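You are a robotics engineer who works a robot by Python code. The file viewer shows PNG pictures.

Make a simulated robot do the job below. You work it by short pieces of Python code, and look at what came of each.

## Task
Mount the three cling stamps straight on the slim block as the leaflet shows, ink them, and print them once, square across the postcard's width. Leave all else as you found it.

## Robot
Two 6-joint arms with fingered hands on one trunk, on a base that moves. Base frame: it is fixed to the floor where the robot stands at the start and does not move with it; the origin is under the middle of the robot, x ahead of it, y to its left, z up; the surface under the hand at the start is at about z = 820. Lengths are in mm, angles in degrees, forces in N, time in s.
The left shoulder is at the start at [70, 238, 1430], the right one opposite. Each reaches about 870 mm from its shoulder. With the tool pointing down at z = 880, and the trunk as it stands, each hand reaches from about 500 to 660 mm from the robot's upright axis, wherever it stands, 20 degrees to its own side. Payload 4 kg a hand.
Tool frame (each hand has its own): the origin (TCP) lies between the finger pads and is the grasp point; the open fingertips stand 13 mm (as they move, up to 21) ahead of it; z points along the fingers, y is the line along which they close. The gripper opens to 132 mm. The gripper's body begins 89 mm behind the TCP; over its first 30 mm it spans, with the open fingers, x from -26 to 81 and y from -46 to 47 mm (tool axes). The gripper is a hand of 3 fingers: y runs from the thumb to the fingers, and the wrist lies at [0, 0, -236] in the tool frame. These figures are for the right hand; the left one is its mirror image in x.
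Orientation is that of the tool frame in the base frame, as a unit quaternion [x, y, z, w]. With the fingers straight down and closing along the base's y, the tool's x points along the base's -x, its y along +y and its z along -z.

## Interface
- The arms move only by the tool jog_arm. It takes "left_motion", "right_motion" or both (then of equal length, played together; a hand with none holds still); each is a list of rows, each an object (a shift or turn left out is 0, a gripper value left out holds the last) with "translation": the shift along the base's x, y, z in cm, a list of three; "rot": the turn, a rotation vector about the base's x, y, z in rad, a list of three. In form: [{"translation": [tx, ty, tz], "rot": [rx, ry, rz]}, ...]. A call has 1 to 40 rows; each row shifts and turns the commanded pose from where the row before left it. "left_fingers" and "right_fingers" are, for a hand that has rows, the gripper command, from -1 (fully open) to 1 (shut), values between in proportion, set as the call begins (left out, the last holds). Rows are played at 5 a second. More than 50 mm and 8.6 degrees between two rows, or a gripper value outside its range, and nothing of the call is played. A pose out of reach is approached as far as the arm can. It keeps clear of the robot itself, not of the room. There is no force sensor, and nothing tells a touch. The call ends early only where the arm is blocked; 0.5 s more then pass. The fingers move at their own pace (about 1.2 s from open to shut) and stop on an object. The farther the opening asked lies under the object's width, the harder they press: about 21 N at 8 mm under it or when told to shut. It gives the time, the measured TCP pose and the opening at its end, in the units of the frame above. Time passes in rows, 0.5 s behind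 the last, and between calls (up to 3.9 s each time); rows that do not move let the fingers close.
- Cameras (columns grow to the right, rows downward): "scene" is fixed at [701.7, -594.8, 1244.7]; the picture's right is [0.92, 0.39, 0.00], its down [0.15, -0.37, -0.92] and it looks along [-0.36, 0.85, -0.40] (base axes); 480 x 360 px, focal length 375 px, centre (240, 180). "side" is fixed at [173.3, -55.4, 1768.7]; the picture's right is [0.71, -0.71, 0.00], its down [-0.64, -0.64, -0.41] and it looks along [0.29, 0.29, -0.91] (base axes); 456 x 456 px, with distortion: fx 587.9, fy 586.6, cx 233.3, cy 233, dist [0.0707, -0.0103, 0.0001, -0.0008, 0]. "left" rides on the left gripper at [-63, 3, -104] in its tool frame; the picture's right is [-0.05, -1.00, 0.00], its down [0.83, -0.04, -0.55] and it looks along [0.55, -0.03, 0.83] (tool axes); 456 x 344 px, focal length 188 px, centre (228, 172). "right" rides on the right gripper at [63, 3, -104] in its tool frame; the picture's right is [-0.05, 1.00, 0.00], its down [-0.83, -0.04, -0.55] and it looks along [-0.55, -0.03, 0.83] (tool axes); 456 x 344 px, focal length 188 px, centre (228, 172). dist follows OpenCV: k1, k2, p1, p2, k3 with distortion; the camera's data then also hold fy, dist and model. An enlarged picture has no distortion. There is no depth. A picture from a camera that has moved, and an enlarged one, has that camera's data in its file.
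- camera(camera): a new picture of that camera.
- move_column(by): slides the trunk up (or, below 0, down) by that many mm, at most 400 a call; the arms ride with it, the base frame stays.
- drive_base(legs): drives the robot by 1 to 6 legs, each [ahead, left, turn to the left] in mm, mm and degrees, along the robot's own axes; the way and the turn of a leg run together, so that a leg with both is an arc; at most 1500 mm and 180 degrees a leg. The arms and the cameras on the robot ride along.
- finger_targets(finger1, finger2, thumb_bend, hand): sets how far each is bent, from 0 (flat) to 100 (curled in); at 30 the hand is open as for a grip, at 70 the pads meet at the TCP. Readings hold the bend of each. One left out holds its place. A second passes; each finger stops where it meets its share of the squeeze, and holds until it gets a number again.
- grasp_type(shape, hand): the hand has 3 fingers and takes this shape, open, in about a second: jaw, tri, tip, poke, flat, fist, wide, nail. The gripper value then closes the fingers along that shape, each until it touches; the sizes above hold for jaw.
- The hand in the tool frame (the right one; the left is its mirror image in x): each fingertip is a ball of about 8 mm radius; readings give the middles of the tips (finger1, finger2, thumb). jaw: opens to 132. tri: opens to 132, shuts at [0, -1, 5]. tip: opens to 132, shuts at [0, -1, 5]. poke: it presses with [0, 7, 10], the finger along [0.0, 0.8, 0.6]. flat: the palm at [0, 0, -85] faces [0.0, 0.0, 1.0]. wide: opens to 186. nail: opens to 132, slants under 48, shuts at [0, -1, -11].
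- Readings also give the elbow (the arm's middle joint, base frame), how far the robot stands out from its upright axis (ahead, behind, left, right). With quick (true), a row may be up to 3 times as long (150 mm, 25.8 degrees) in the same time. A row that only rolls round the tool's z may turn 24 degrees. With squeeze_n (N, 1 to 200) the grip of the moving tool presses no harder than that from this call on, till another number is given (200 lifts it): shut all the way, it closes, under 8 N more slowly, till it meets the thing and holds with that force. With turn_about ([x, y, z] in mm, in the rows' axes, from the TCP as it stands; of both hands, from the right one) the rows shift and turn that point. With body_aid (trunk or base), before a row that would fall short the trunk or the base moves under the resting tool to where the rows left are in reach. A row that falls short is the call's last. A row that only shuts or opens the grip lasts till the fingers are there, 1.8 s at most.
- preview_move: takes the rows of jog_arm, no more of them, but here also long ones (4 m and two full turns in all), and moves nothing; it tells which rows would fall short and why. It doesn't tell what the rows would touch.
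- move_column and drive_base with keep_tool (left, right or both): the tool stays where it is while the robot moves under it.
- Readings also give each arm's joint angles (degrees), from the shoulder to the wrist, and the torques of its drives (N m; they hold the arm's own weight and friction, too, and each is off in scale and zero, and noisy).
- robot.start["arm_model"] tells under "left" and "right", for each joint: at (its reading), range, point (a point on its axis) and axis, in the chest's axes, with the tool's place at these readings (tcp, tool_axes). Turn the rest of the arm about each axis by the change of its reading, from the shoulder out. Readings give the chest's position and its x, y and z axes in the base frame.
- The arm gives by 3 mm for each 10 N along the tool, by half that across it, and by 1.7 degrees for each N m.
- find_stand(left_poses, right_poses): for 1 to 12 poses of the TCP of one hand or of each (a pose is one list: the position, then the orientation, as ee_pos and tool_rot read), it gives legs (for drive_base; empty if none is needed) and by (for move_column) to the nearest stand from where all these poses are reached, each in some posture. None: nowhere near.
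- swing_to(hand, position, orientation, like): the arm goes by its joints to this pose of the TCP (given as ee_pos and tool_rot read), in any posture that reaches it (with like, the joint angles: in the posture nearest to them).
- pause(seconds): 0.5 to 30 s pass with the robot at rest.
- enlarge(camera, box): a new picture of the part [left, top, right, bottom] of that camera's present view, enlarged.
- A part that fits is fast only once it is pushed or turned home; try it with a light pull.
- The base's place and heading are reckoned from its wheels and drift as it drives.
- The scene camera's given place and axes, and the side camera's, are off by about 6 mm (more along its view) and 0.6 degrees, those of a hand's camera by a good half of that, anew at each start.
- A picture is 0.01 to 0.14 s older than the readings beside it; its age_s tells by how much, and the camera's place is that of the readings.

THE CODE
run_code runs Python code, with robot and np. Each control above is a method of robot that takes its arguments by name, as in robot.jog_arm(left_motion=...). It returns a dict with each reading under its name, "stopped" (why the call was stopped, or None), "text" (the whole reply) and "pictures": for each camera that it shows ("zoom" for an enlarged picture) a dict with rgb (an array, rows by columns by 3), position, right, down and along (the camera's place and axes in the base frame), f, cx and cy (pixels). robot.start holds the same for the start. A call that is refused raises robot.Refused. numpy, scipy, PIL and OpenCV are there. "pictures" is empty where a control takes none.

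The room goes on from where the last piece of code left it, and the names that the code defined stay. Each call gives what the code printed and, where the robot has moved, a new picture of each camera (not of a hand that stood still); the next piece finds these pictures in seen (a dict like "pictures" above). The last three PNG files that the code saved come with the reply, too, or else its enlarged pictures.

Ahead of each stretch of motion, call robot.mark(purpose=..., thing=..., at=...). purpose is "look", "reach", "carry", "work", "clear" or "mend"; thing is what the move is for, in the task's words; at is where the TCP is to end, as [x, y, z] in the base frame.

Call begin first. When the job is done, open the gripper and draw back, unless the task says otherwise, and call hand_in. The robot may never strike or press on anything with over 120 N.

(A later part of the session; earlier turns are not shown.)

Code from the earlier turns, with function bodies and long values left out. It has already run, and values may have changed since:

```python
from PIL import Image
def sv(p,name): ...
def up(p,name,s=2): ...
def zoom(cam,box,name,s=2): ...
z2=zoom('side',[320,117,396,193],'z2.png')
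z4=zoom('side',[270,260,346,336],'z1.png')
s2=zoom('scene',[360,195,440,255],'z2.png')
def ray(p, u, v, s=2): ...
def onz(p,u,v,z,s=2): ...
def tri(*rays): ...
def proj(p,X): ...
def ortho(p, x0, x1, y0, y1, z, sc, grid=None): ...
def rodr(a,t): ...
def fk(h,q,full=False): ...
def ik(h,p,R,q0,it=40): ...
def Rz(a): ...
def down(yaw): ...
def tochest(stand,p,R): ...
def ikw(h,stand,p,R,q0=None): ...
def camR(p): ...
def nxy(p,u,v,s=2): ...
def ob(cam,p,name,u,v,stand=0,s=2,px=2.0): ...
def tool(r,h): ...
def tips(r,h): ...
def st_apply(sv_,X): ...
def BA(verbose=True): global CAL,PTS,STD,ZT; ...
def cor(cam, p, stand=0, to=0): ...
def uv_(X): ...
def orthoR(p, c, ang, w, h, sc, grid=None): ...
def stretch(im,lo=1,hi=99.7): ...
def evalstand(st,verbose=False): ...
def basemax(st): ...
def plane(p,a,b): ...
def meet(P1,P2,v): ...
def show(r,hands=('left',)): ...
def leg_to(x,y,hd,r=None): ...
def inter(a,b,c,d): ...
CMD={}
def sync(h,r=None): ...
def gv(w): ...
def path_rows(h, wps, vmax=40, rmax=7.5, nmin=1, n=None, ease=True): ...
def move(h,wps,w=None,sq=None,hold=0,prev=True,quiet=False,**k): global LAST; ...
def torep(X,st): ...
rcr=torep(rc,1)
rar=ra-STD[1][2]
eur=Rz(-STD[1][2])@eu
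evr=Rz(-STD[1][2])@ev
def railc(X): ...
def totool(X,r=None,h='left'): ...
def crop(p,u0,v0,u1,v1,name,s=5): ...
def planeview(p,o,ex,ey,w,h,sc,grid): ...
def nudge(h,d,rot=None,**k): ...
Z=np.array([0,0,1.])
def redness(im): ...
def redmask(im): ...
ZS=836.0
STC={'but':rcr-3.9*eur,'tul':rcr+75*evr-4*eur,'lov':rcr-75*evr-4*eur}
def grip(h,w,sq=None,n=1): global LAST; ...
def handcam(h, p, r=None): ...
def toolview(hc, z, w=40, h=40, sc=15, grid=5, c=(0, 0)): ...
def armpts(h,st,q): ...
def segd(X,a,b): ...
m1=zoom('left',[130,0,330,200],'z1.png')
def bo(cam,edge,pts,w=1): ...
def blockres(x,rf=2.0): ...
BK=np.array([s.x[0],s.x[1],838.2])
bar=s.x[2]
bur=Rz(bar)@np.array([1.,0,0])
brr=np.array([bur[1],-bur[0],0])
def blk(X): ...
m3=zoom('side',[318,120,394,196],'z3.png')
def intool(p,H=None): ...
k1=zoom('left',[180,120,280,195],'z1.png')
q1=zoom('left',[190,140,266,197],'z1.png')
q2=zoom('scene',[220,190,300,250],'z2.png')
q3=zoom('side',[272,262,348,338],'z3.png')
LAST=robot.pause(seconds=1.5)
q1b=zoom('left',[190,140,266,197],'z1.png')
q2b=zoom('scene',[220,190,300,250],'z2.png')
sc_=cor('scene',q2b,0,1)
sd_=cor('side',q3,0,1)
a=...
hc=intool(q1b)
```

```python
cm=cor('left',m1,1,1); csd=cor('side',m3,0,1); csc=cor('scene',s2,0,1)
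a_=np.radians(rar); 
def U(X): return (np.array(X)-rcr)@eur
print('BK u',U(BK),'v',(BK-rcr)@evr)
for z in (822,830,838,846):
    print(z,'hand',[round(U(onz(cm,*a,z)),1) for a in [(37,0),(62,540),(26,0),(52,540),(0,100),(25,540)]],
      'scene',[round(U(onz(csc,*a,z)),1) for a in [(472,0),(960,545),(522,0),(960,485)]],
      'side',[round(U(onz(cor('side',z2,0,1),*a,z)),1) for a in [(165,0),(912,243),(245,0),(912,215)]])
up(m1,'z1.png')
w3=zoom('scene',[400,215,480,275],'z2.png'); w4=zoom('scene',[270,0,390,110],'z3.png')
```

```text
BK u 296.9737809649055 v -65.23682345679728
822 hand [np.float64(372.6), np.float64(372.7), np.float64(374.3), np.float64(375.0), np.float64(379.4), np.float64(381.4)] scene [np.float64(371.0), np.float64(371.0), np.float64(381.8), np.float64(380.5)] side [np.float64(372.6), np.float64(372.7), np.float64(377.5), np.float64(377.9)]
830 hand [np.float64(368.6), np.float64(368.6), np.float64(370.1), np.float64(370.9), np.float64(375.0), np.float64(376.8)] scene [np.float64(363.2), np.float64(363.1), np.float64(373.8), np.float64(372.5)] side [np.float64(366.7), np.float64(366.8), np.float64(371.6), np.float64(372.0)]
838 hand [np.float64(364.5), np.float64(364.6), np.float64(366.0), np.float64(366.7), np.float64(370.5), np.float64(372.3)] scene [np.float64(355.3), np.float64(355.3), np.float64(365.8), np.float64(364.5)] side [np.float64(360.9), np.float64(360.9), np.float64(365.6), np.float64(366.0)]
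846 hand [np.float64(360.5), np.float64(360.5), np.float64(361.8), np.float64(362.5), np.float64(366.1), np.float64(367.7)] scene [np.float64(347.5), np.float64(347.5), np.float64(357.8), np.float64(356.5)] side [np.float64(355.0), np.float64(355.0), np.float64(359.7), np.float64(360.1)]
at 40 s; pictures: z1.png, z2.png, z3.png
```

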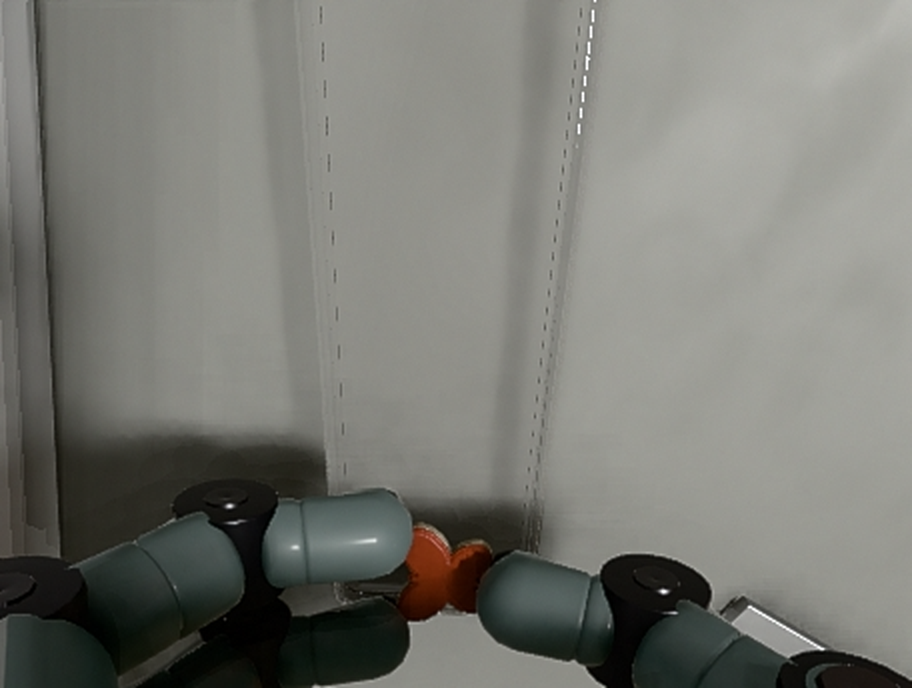

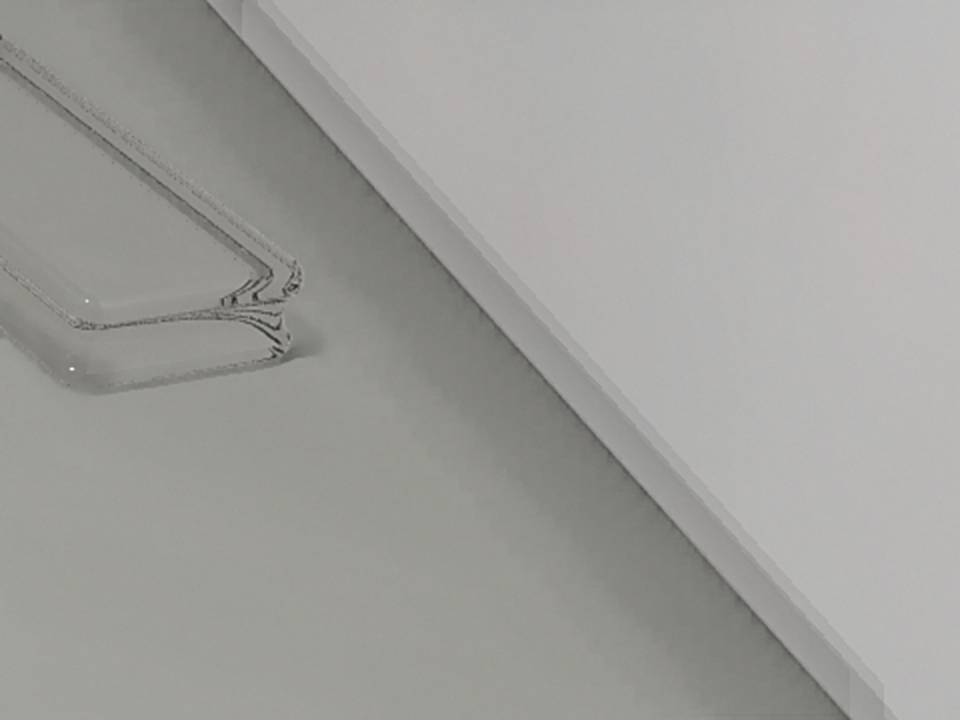

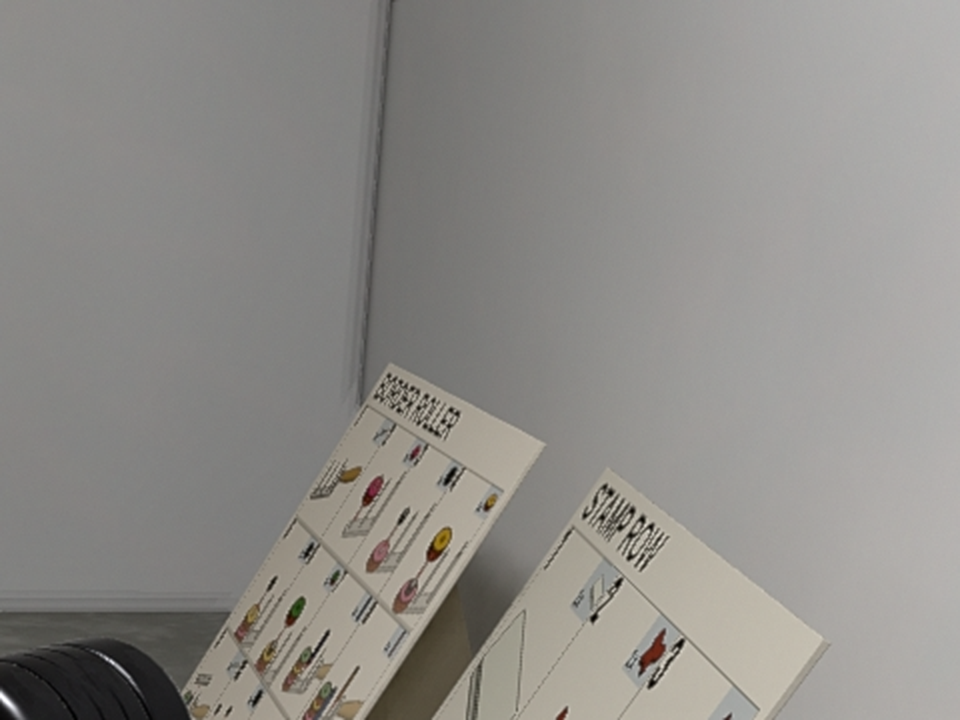

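```python
YQ=bar+90-360; Rq=down(YQ)
Pq=BK-2.5*brr-5.0*bur+np.array([0.5,1.5,0]); Pq[2]=856
p,R=CMD['left']
wps=[(p+[0,0,22],down(20)),([490,70,893],down(-15)),([600,120,897],down(-125)),([715,168,885],down(-218)),([Pq[0]-2,Pq[1]-1,868],down(YQ+1)),(Pq,Rq)]
rows,out=path_rows('left',wps,vmax=18,rmax=8.2); print(len(rows)); print(robot.preview_move(left_motion=rows)['text'])
```

```text
35
every row is in reach
left fingertips at the last pose, as now bent (base frame): [[732.0, 192.0, 869.0], [743.0, 170.0, 867.0], [755.0, 194.0, 869.0]]
at 40 s; pictures: scene, side
```

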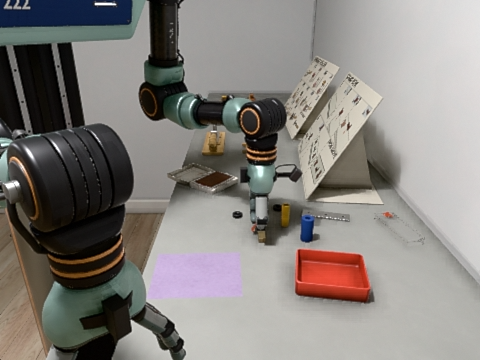

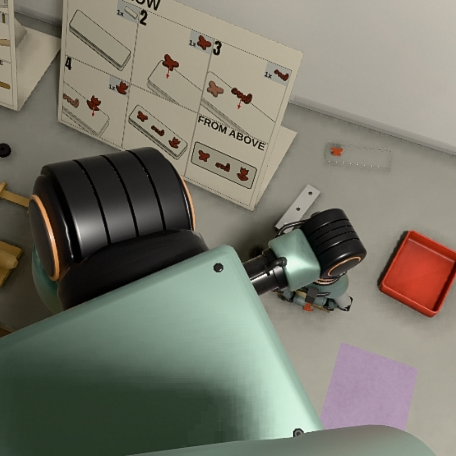

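```python
robot.mark(purpose='carry',thing='love stamp',at=[float(x) for x in Pq])
move('left',wps,vmax=18,rmax=8.2,prev=False)
m5=zoom('left',[178,100,278,200],'z1.png'); m2=zoom('scene',[360,190,440,250],'z2.png'); m3=zoom('side',[318,120,394,196],'z3.png')
```

```text
t 47.3 stopped None base [90.0, -58.8, -20.5] chest [96.3, -62.2, 1380.4]
left [745.2 187.  855.2] z-axis [-0.0009, -0.0018, -1.0] yaw 126.66 w 3.8 nail [76.0, 74.0, 89.0] tips [[-12.2, 6.3, -12.2], [11.5, 8.8, -10.8], [-0.1, -12.2, -11.8]]
   q [25.1, 26.1, 0.0, 60.7, 23.6, -88.2, -135.4] tq [15.19, 5.88, -0.41, 7.36, -0.09, 0.09, 0.04]
   meas-cmd [ 0.55  0.25 -0.8 ] [-0.1   0.05 -0.36] rows 35
at 47 s; pictures: scene, left, side, z1.png, z2.png, z3.png
```

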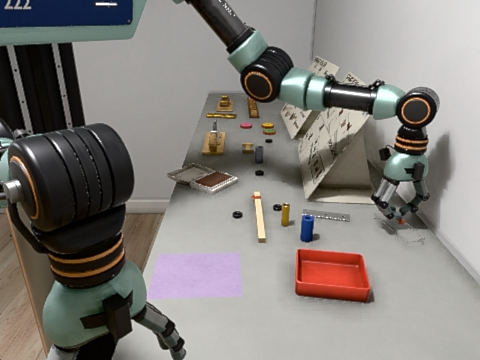

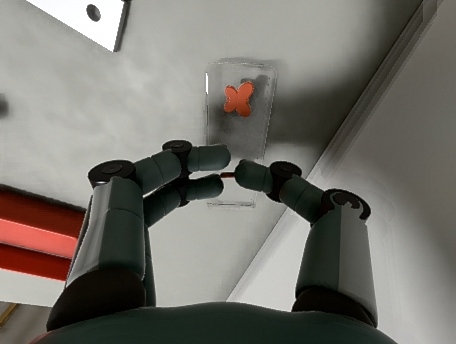

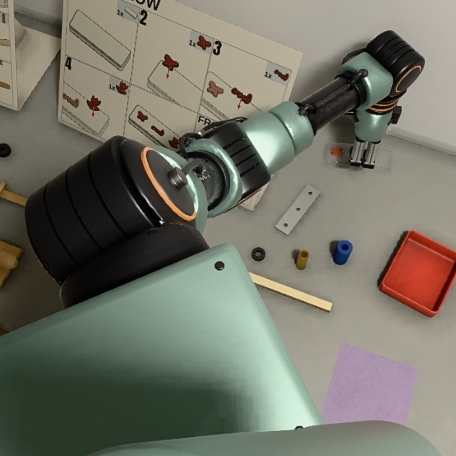

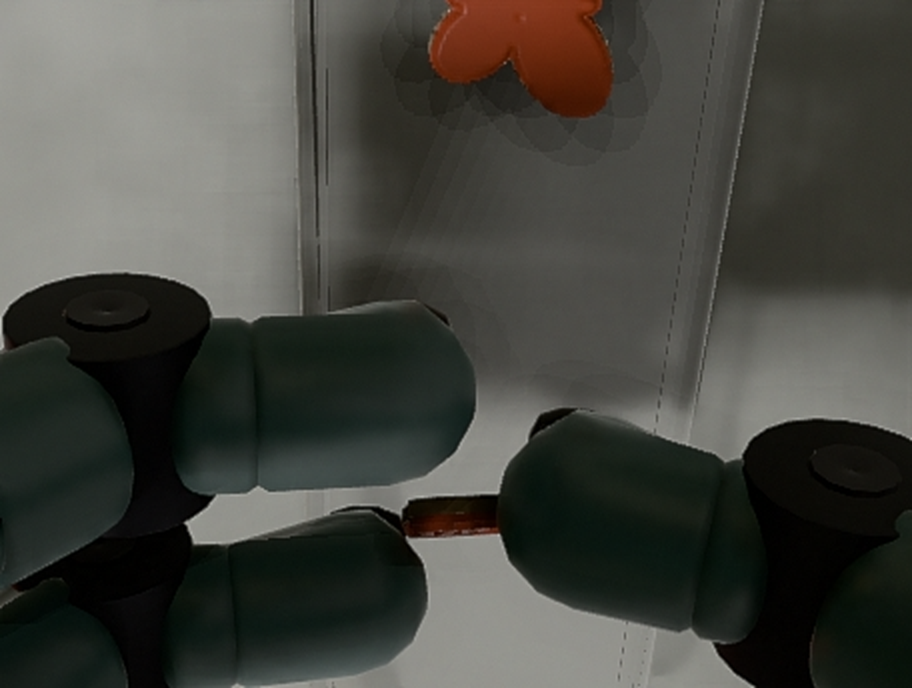

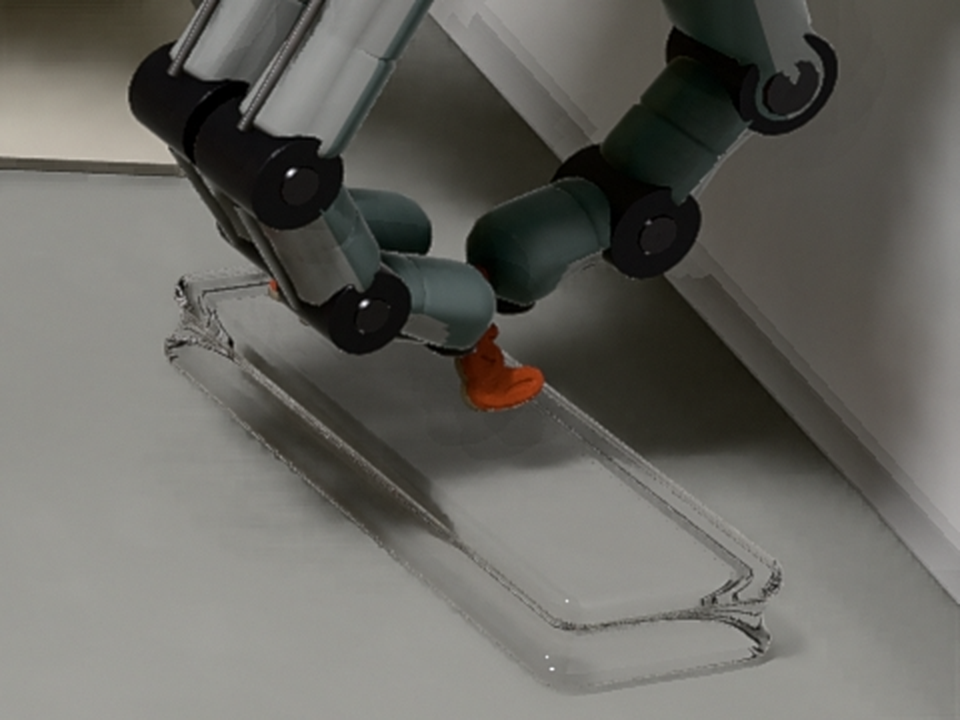

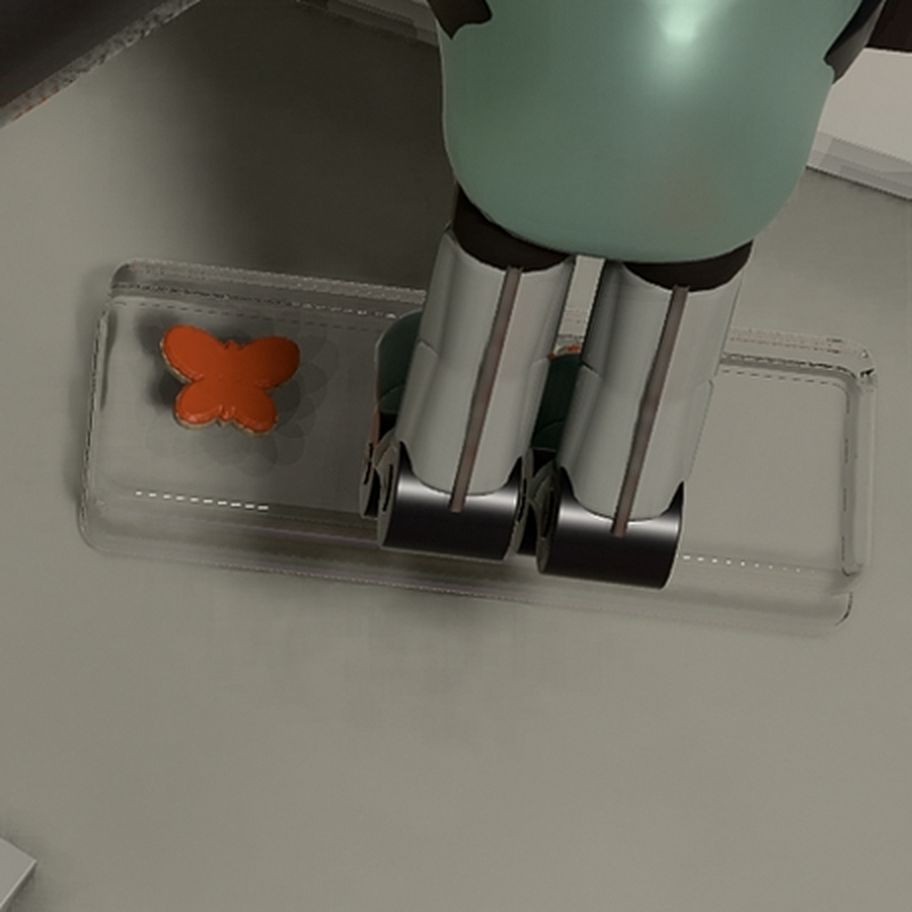

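```python
m6=zoom('left',[185,50,295,133],'z3.png')
c5=cor('left',m5,1,1); c6=cor('left',m6,1,1); sc_=cor('scene',m2,0,1)
print('TCP',blk(tool(LAST,'left')[0]),'cam',blk(c5['position']))
print('near',[blk(onz(c5,*a,837.2)) for a in [(291,0),(300,310)]],'far',[blk(onz(c5,*a,837.2)) for a in [(765,0),(694,440)]])
Image.fromarray(orthoR(c6,BK-39.2*brr+2.9*Z,bar,56,56,12,5)).save('z1.png')
# plane of the rubber face from the edge-on view
n,d0=plane(c5,(410,537),(498,536))
def onplane(p,u,v,n,d0):
    o,d=ray(p,u,v); return o+d*(d0-n@o)/(n@d)
for nm,a in dict(lbase=(468,398),low=(492,409),low2=(515,404),ltop=(542,378),ohole=(488,357)).items():
    X=onplane(sc_,*a,n,d0); print(nm,blk(X),totool(X))
print(n@brr,n@bur,n[2])
crop(m2,400,250,600,430,'z2.png',5)
```

```text
TCP [-3.27 -3.11 17.  ] cam [-67.74  -5.09 127.59]
near [array([-37.03, -19.94,  -1.  ]), array([ -4.41, -19.84,  -1.  ])] far [array([-39.08,  25.25,  -1.  ]), array([10.22, 25.77, -1.  ])]
lbase [ 15.02 -13.43  14.33] [18.35 10.2   2.7 ]
low [16.29 -9.12 12.23] [19.59  5.89  4.8 ]
low2 [15.93 -4.27 12.32] [19.2   1.03  4.7 ]
ltop [13.44  2.41 15.19] [16.67 -5.62  1.82]
ohole [10.96 -7.51 19.43] [14.26  4.32 -2.41]
0.8081346229901697 0.04938814826332058 0.5869235401103424
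at 47 s; pictures: z3.png, z1.png, z2.png
```

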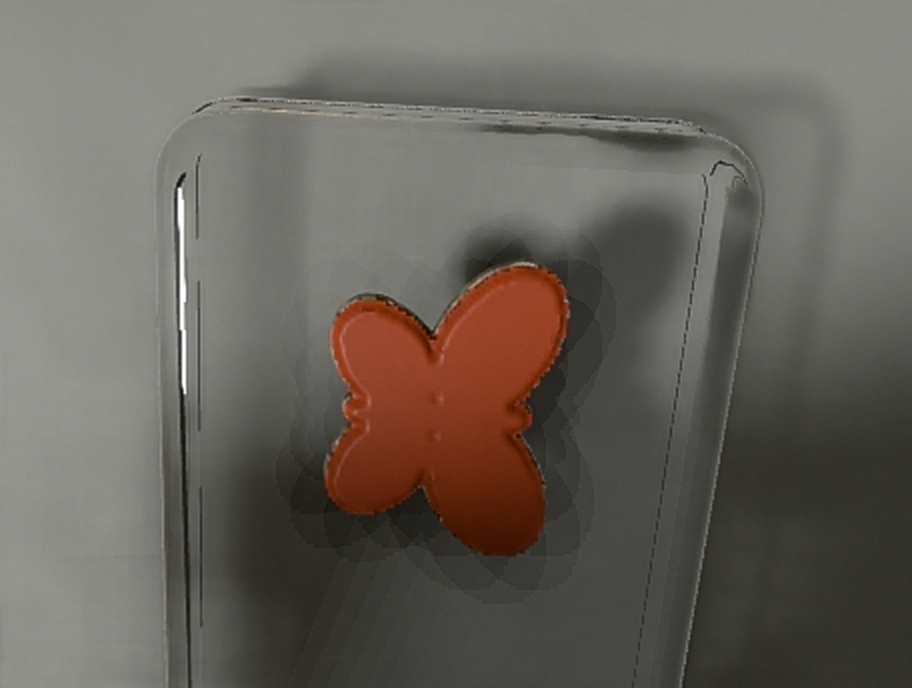

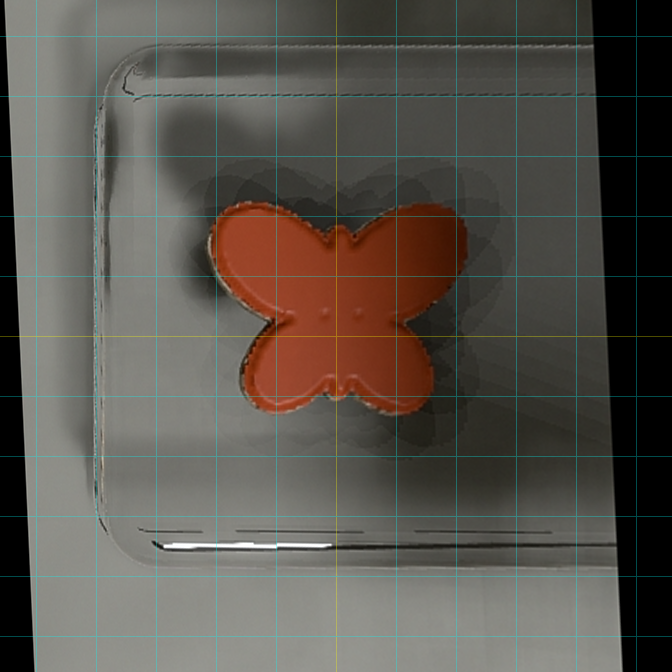

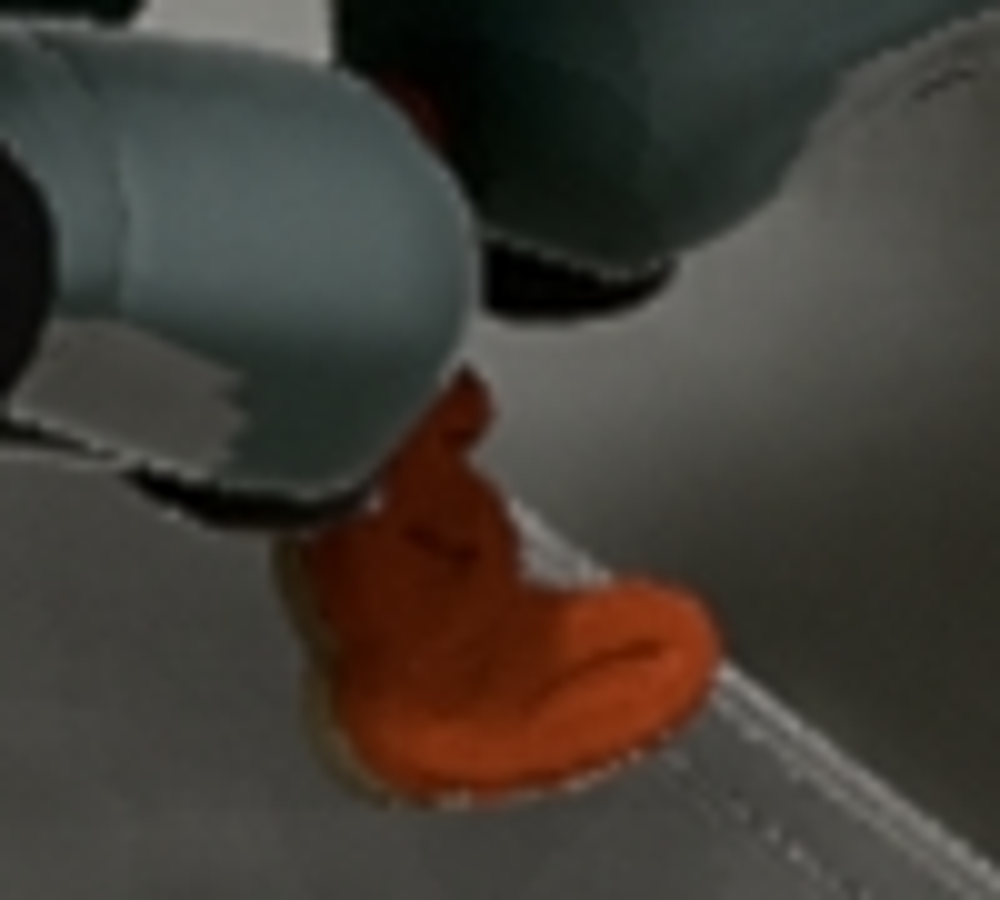

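```python
OFF=-1.5*brr-2.5*bur
c5b=dict(c5); c5b['position']=c5['position']+OFF
n,d0=plane(c5b,(410,537),(498,536))
if n[2]<0: n,d0=-n,-d0
ey=bur-n*(n@bur); ey/=np.linalg.norm(ey); ex=np.cross(ey,n)
X=onplane(sc_,495,380,n,d0); print(blk(X),ex@brr,ex[2],n@brr,n@bur)
A=planeview(sc_,X,ex,ey,40,30,16,5)
c=STC['lov'].copy(); c[2]=ZS
B=orthoR(cor('side',z4,0,1),c-8*eur,rar-90,40,30,16,5)
Image.fromarray(np.hstack([np.clip(A*1.5,0,255).astype(np.uint8),B])).save('z1.png')
```

```text
[12.21 -6.19 15.32] 0.587640661049431 -0.8091220263232166 0.8081346229901697 0.04938814826332058
at 47 s; pictures: z1.png
```

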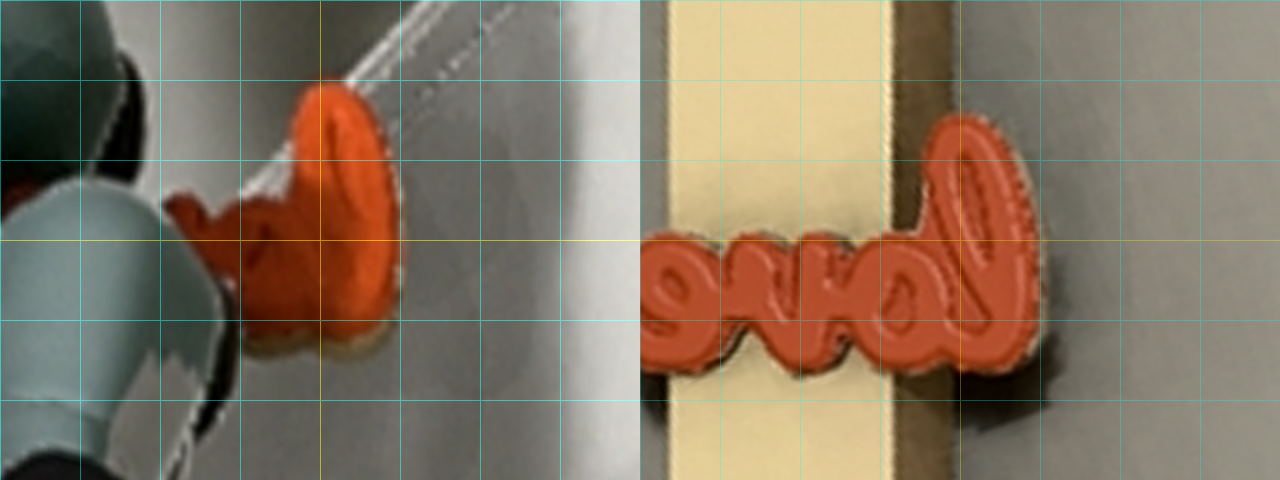

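```python
p,R=CMD['left']; p1=p+3.3*bur-8.3*Z
robot.mark(purpose='carry',thing='love stamp',at=[float(x) for x in p1-7*brr-7.8*Z])
move('left',[(p1,R),(p1-4.1*brr-3.5*Z,R),(p1-7*brr-7.8*Z,R)],vmax=3)
m5=zoom('left',[178,110,278,210],'z1.png'); m2=zoom('scene',[360,190,440,250],'z2.png'); crop(m2,330,270,630,470,'z2.png',4)
```

```text
t 49.6 stopped None base [90.0, -58.8, -20.5] chest [96.4, -62.2, 1380.4]
left [742.2 194.9 839.1] z-axis [0.0018, -0.0009, -1.0] yaw 126.77 w 3.8 nail [76.0, 74.0, 89.0] tips [[-12.2, 6.3, -12.2], [11.5, 8.8, -10.8], [-0.1, -12.2, -11.8]]
   q [24.8, 26.1, 0.0, 57.9, 23.7, -85.3, -136.5] tq [15.1, 6.56, -0.36, 7.69, 0.03, -0.08, -0.02]
   meas-cmd [-0.87  0.58 -0.8 ] [-0.05 -0.1  -0.26] rows 9
at 50 s; pictures: scene, left, side, z1.png, z2.png
```

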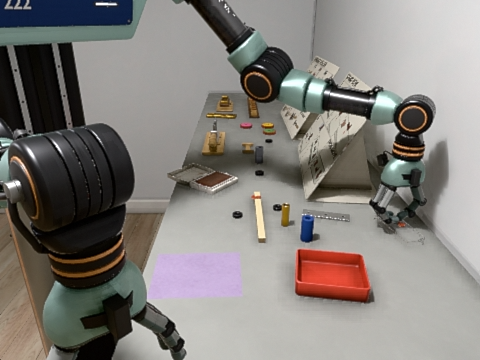

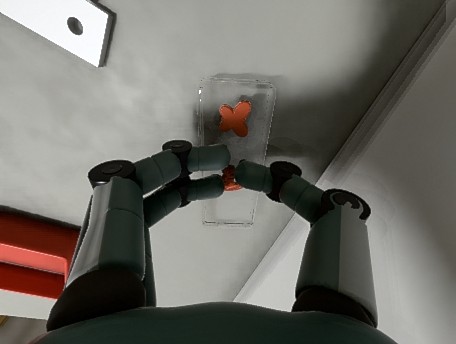

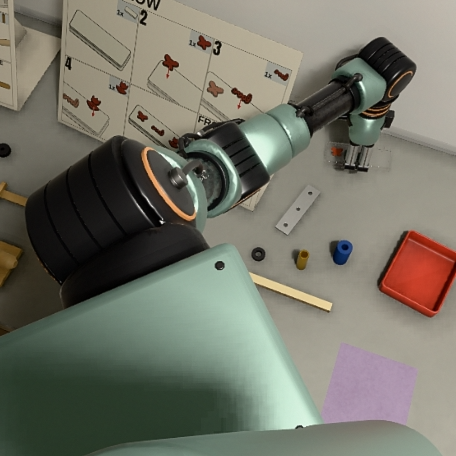

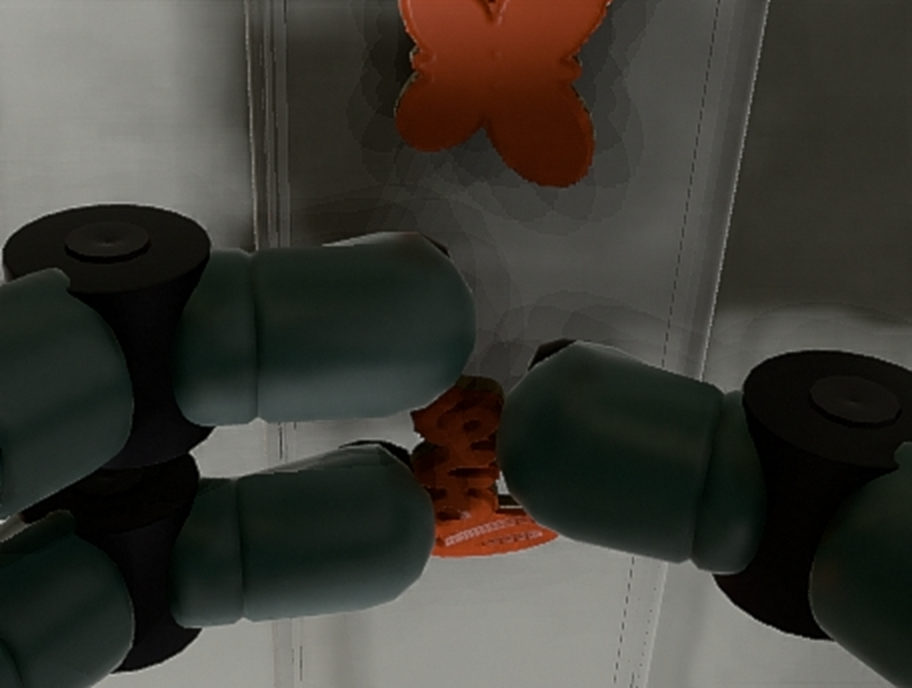

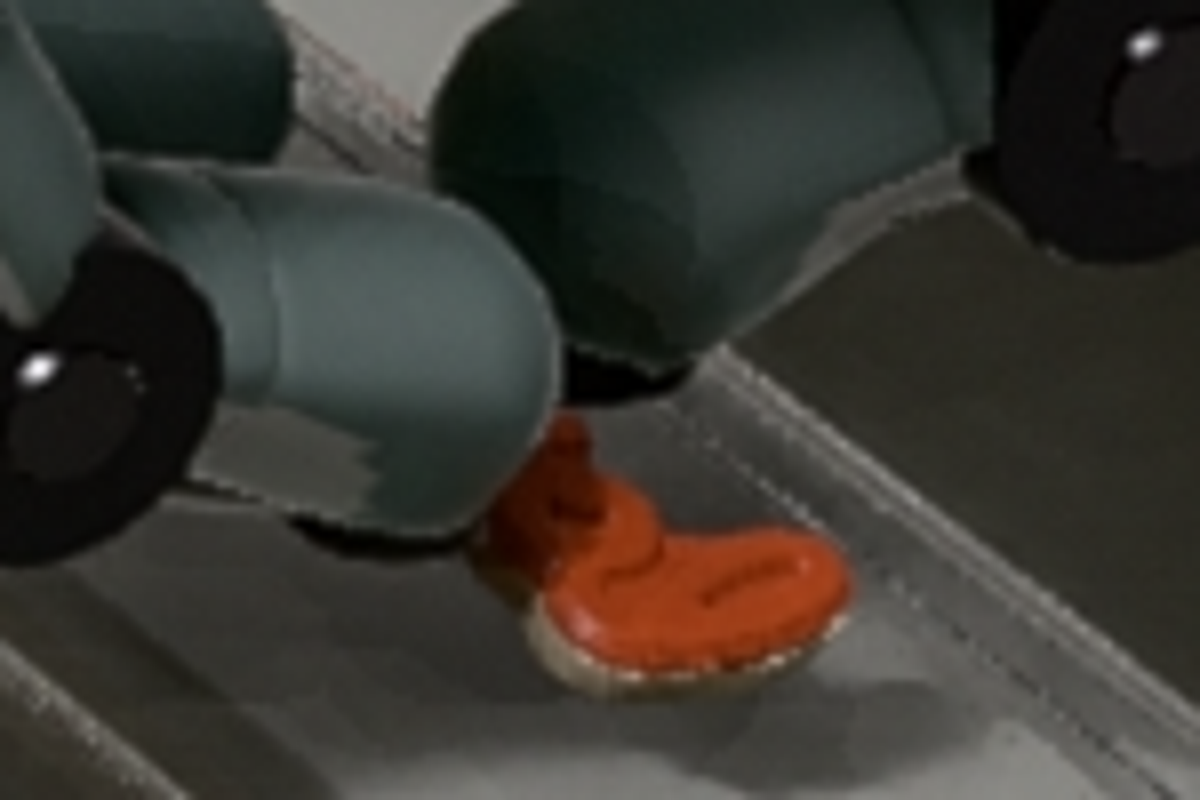

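```python
c5=cor('left',m5,1,1); sc_=cor('scene',m2,0,1)
ne=[blk(onz(c5,*a,837.2)) for a in [(244,0),(255,245)]]; fa=[blk(onz(c5,*a,837.2)) for a in [(768,0),(702,380)]]
print(ne,fa); print('wing',blk(onz(c5,558,186,841)))
for nm,a,z in [('l end',(470,556),841),('l top',(557,535),841.6),('e top',(503,405),850),('e base',(413,420),850)]: print(nm,blk(onz(c5,*a,z)))
print('scene: l end bottom',blk(onz(sc_,330+650/4,270+702/4,838.2)),'l top',blk(onz(sc_,330+853/4,270+585/4,841.6)),'l base',blk(onz(sc_,330+528/4,270+635/4,840)))
```

```text
[array([-43.51, -19.97,  -1.  ]), array([-20.48, -19.9 ,  -1.  ])] [array([-45.78,  24.52,  -1.  ]), array([-7.64, 24.9 , -1.  ])]
wing [-29.61   7.91   2.8 ]
l end [13.59  2.46  2.8 ]
l top [ 9.72 11.48  3.4 ]
e top [-11.92   4.    11.8 ]
e base [-9.84 -4.14 11.8 ]
scene: l end bottom [ 9.73 -1.85  0.  ] l top [8.01 9.07 3.4 ] l base [ 5.93 -5.68  1.8 ]
at 50 s; pictures: none, as the robot has not moved
```

```python
p,R=CMD['left']
robot.mark(purpose='clear',thing='love stamp',at=[float(p[0]),float(p[1]),850])
rows=[{'translation':[0,0,0]},{'translation':[0,0,0]},{'translation':[0,0,0.4]},{'translation':[0,0,0.6]}]
LAST=robot.jog_arm(left_motion=rows,left_fingers=gv(22)); CMD['left']=(p+10*Z,R); show(LAST)
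m5=zoom('left',[165,60,305,210],'z1.png'); m2=zoom('scene',[360,190,440,250],'z2.png')
Image.fromarray(orthoR(cor('left',m5,1,1),BK-15*brr+2.9*Z,bar,100,56,10,5)).save('z3.png')
```

```text
t 51.7 stopped None base [90.0, -58.8, -20.5] chest [96.3, -62.0, 1380.4]
left [742.9 194.6 850.7] z-axis [0.0018, -0.0009, -1.0] yaw 126.77 w 20.9 nail [69.0, 69.0, 52.0] tips [[-11.7, 18.8, -10.7], [12.1, 18.4, -11.0], [0.3, -20.2, -12.0]]
   q [24.5, 26.7, 0.0, 60.0, 24.2, -87.0, -135.9] tq [16.04, 5.61, -0.3, 7.17, -0.08, -0.06, -0.12]
at 52 s; pictures: scene, left, side, z1.png, z2.png, z3.png
```

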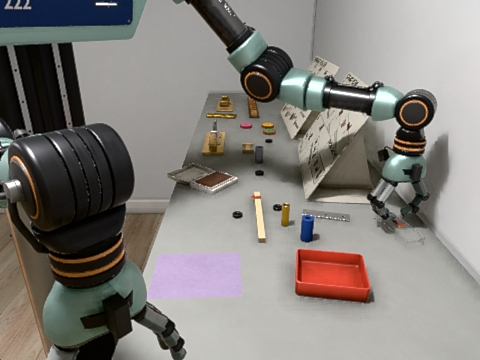

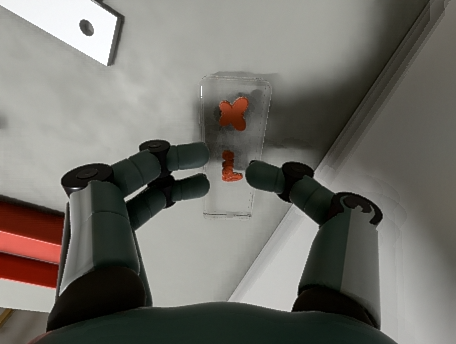

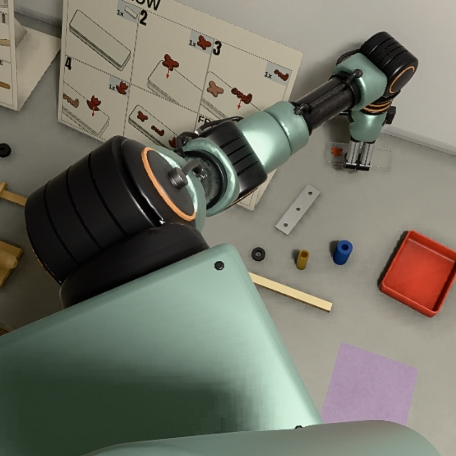

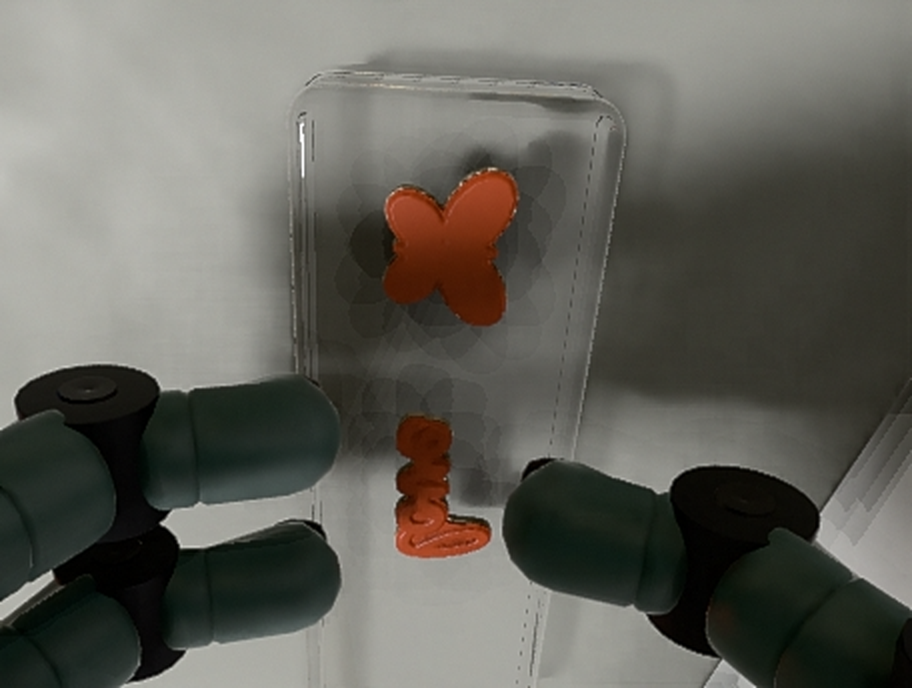

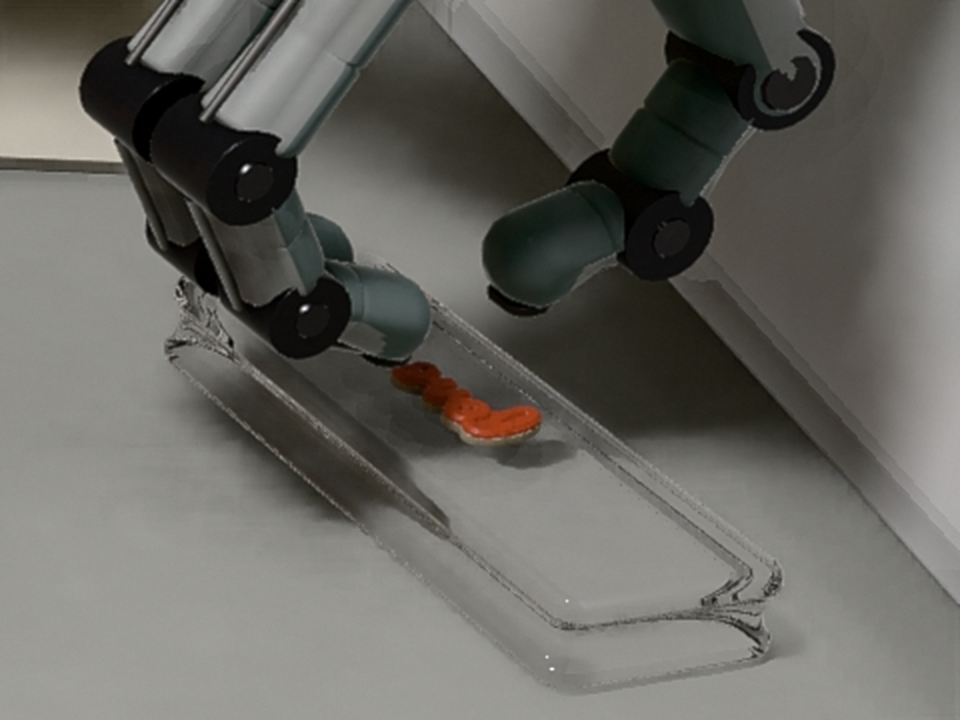

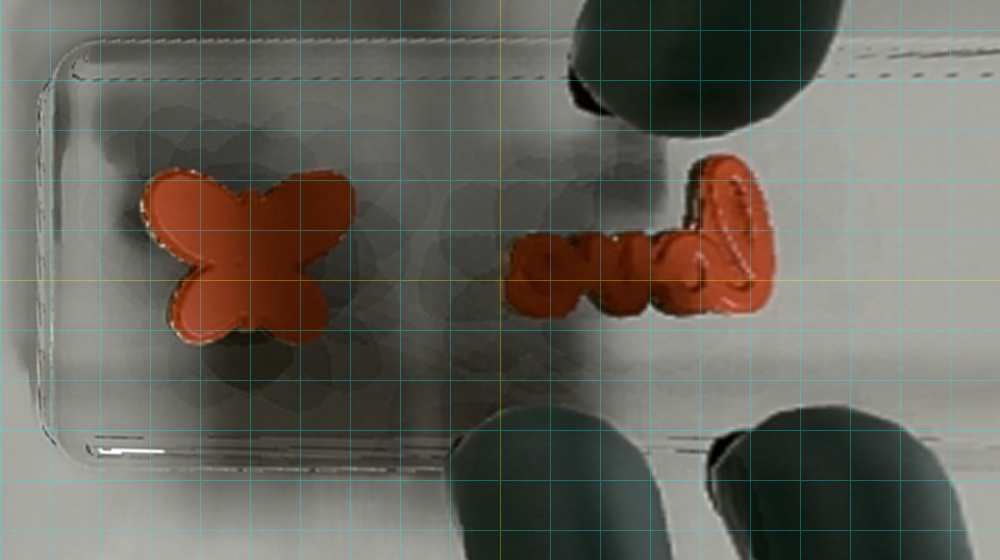

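```python
YT=rar+90-360; Rt_=down(YT)
Pt=rcr+75*evr-3.2*eur+np.array([0.5,1.5,0]); Pt[2]=837
def tb(u,v,z): 
    X=rcr+(u-467)*eur+(v+53)*evr; X[2]=z; return X
print(Pt,tb(600,-116,886))
robot.mark(purpose='reach',thing='tulip stamp',at=[float(x) for x in Pt])
move('left',[(tb(725,-114,876),down(-235)),(tb(590,-108,888),down(-242)),(tb(485,-5,882),down(YT)),([Pt[0]+1,Pt[1]-2,858],Rt_),(Pt,Rt_)],w=25,vmax=28)
k1=zoom('left',[180,120,280,195],'z1.png')
k2=zoom('scene',[220,165,300,225],'z2.png')
m3=zoom('side',[318,120,394,196],'z3.png')
Image.fromarray(orthoR(cor('side',m3,0,1),BK+2.9*Z,bar,140,60,7,10)).save('z3.png')
zz=tool(LAST,'left')[0][2]-836.2
Image.fromarray(np.hstack([toolview(intool(k1),zz,50,50,12),toolview(intool(k1),-4,50,50,12)])).save('z1.png')
```

```text
[419.06 200.21 837.  ] [597.71 124.55 886.  ]
t 55.4 stopped None base [90.0, -58.8, -20.5] chest [94.1, -60.9, 1380.1]
left [419.1 199.2 837.5] z-axis [-0.0072, 0.0, -1.0] yaw 112.43 w 23.7 nail [68.0, 68.0, 52.0] tips [[-12.2, 20.1, -11.9], [11.8, 19.7, -10.4], [-0.8, -20.7, -12.6]]
   q [-41.9, 42.9, 0.0, 122.6, 31.9, -74.6, -114.9] tq [-1.34, 4.53, -0.35, 6.89, -0.05, -0.15, -0.09]
   meas-cmd [ 0.04 -1.01  0.5 ] [-0.    0.41 -0.46] rows 16
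at 55 s; pictures: scene, left, side, z2.png, z3.png, z1.png
```

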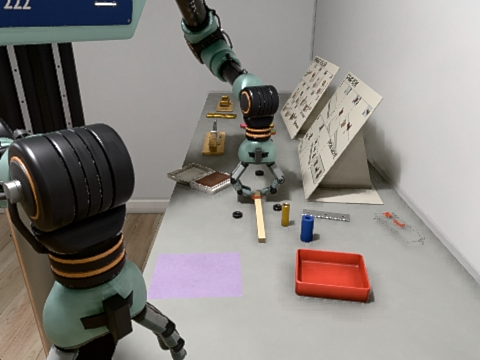

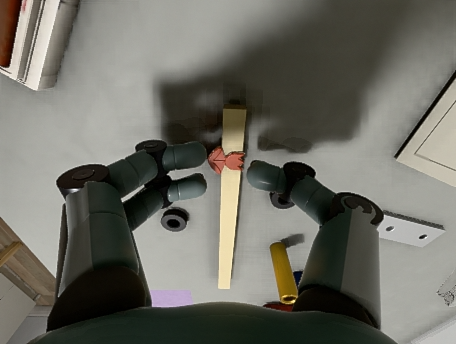

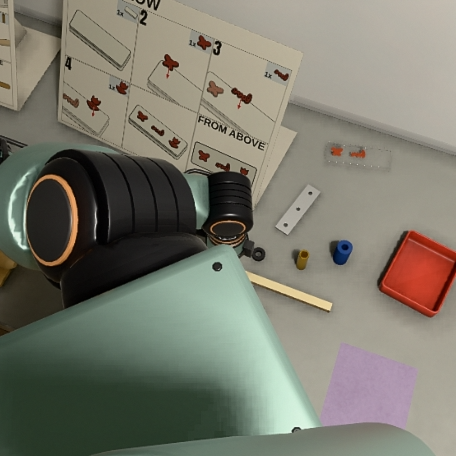

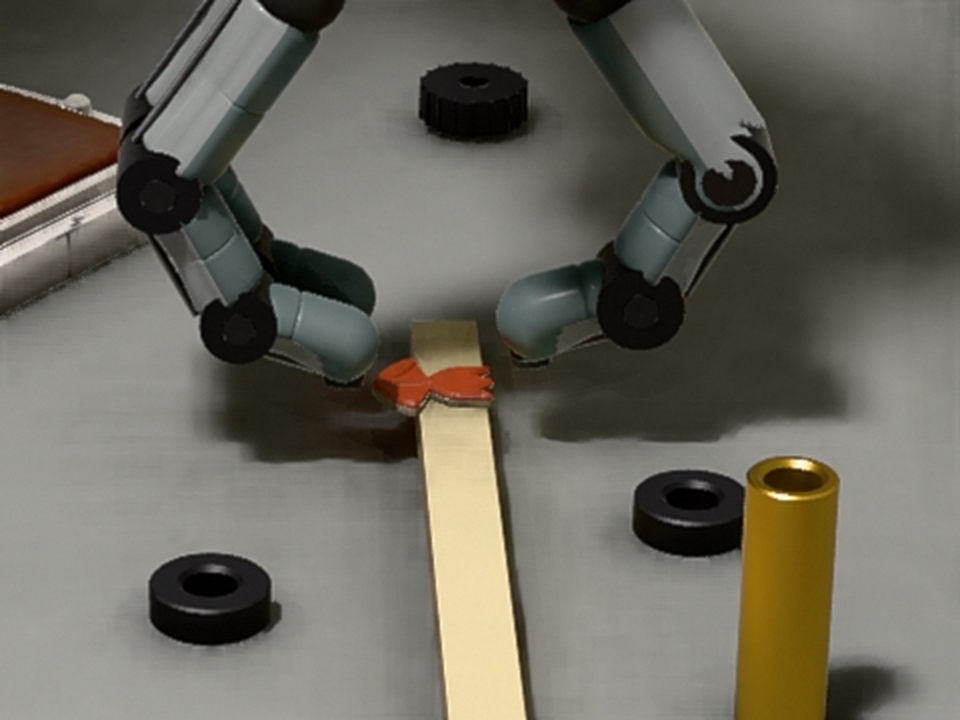

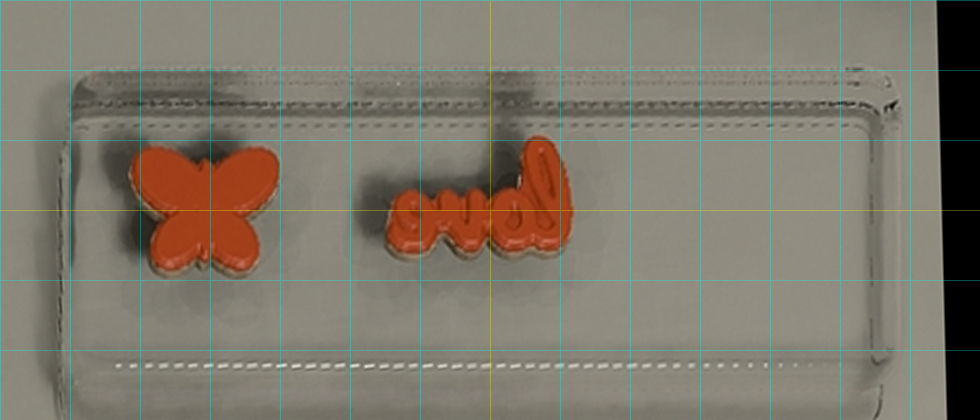

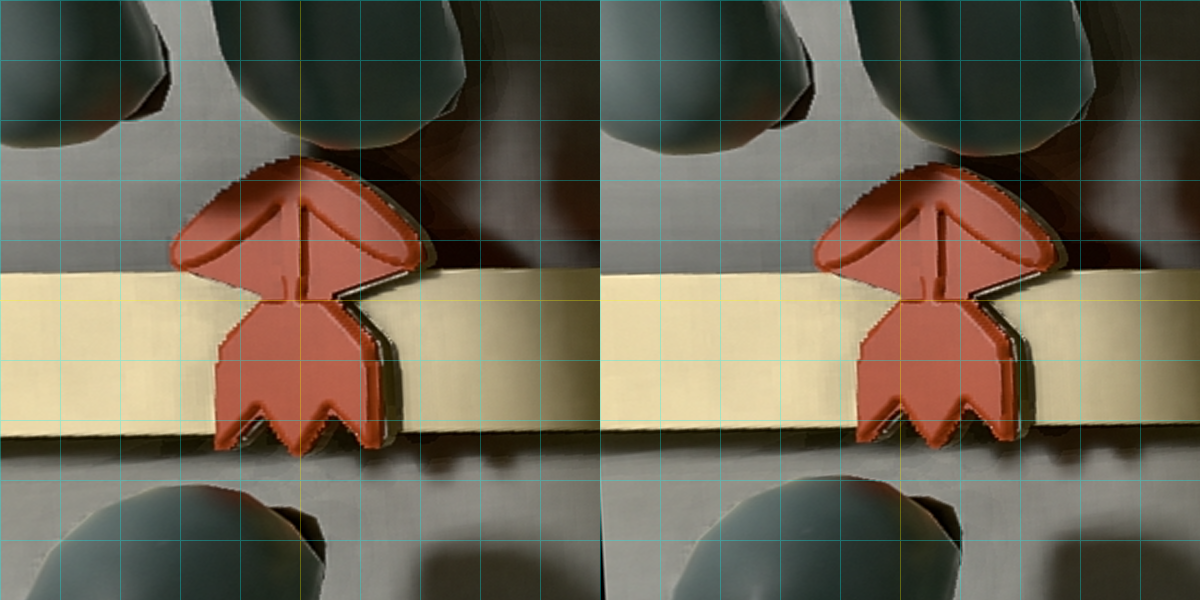

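```python
def onv(p,u,v,vv):
    o,d=ray(p,u,v); return railc(o+d*(vv-(o-rcr)@evr)/(d@evr))
sc_=cor('scene',k2,0,1)
crop(k2,300,310,580,430,'z1.png',5)
g=k2['rgb'].astype(float).mean(2)
print(g[178:188,262:270].mean(1).round(0), g[188:198,168:176].mean(1).round(0))
for vt in (74.5,75.3,76):
    print(vt,'thumb',onv(sc_,530,367.3,vt-4.8),'f2',onv(sc_,343,388,vt-16.8),'bloom side',onv(sc_,470,408,75-6.9))
k3=zoom('left',[195,255,271,312],'z2.png'); k4=zoom('left',[195,90,271,147],'z3.png')
```

```text
[51. 52. 67. 29. 15. 24. 49. 43. 40. 42.] [40. 46. 51. 26. 10. 16. 36. 31. 26. 27.]
74.5 thumb [ 15.61  69.7  842.07] f2 [-23.22  57.7  843.3 ] bloom side [  3.35  68.1  833.52]
75.3 thumb [ 15.67  70.5  841.68] f2 [-23.19  58.5  842.9 ] bloom side [  3.35  68.1  833.52]
76 thumb [ 15.72  71.2  841.34] f2 [-23.17  59.2  842.55] bloom side [  3.35  68.1  833.52]
at 55 s; pictures: z1.png, z2.png, z3.png
```

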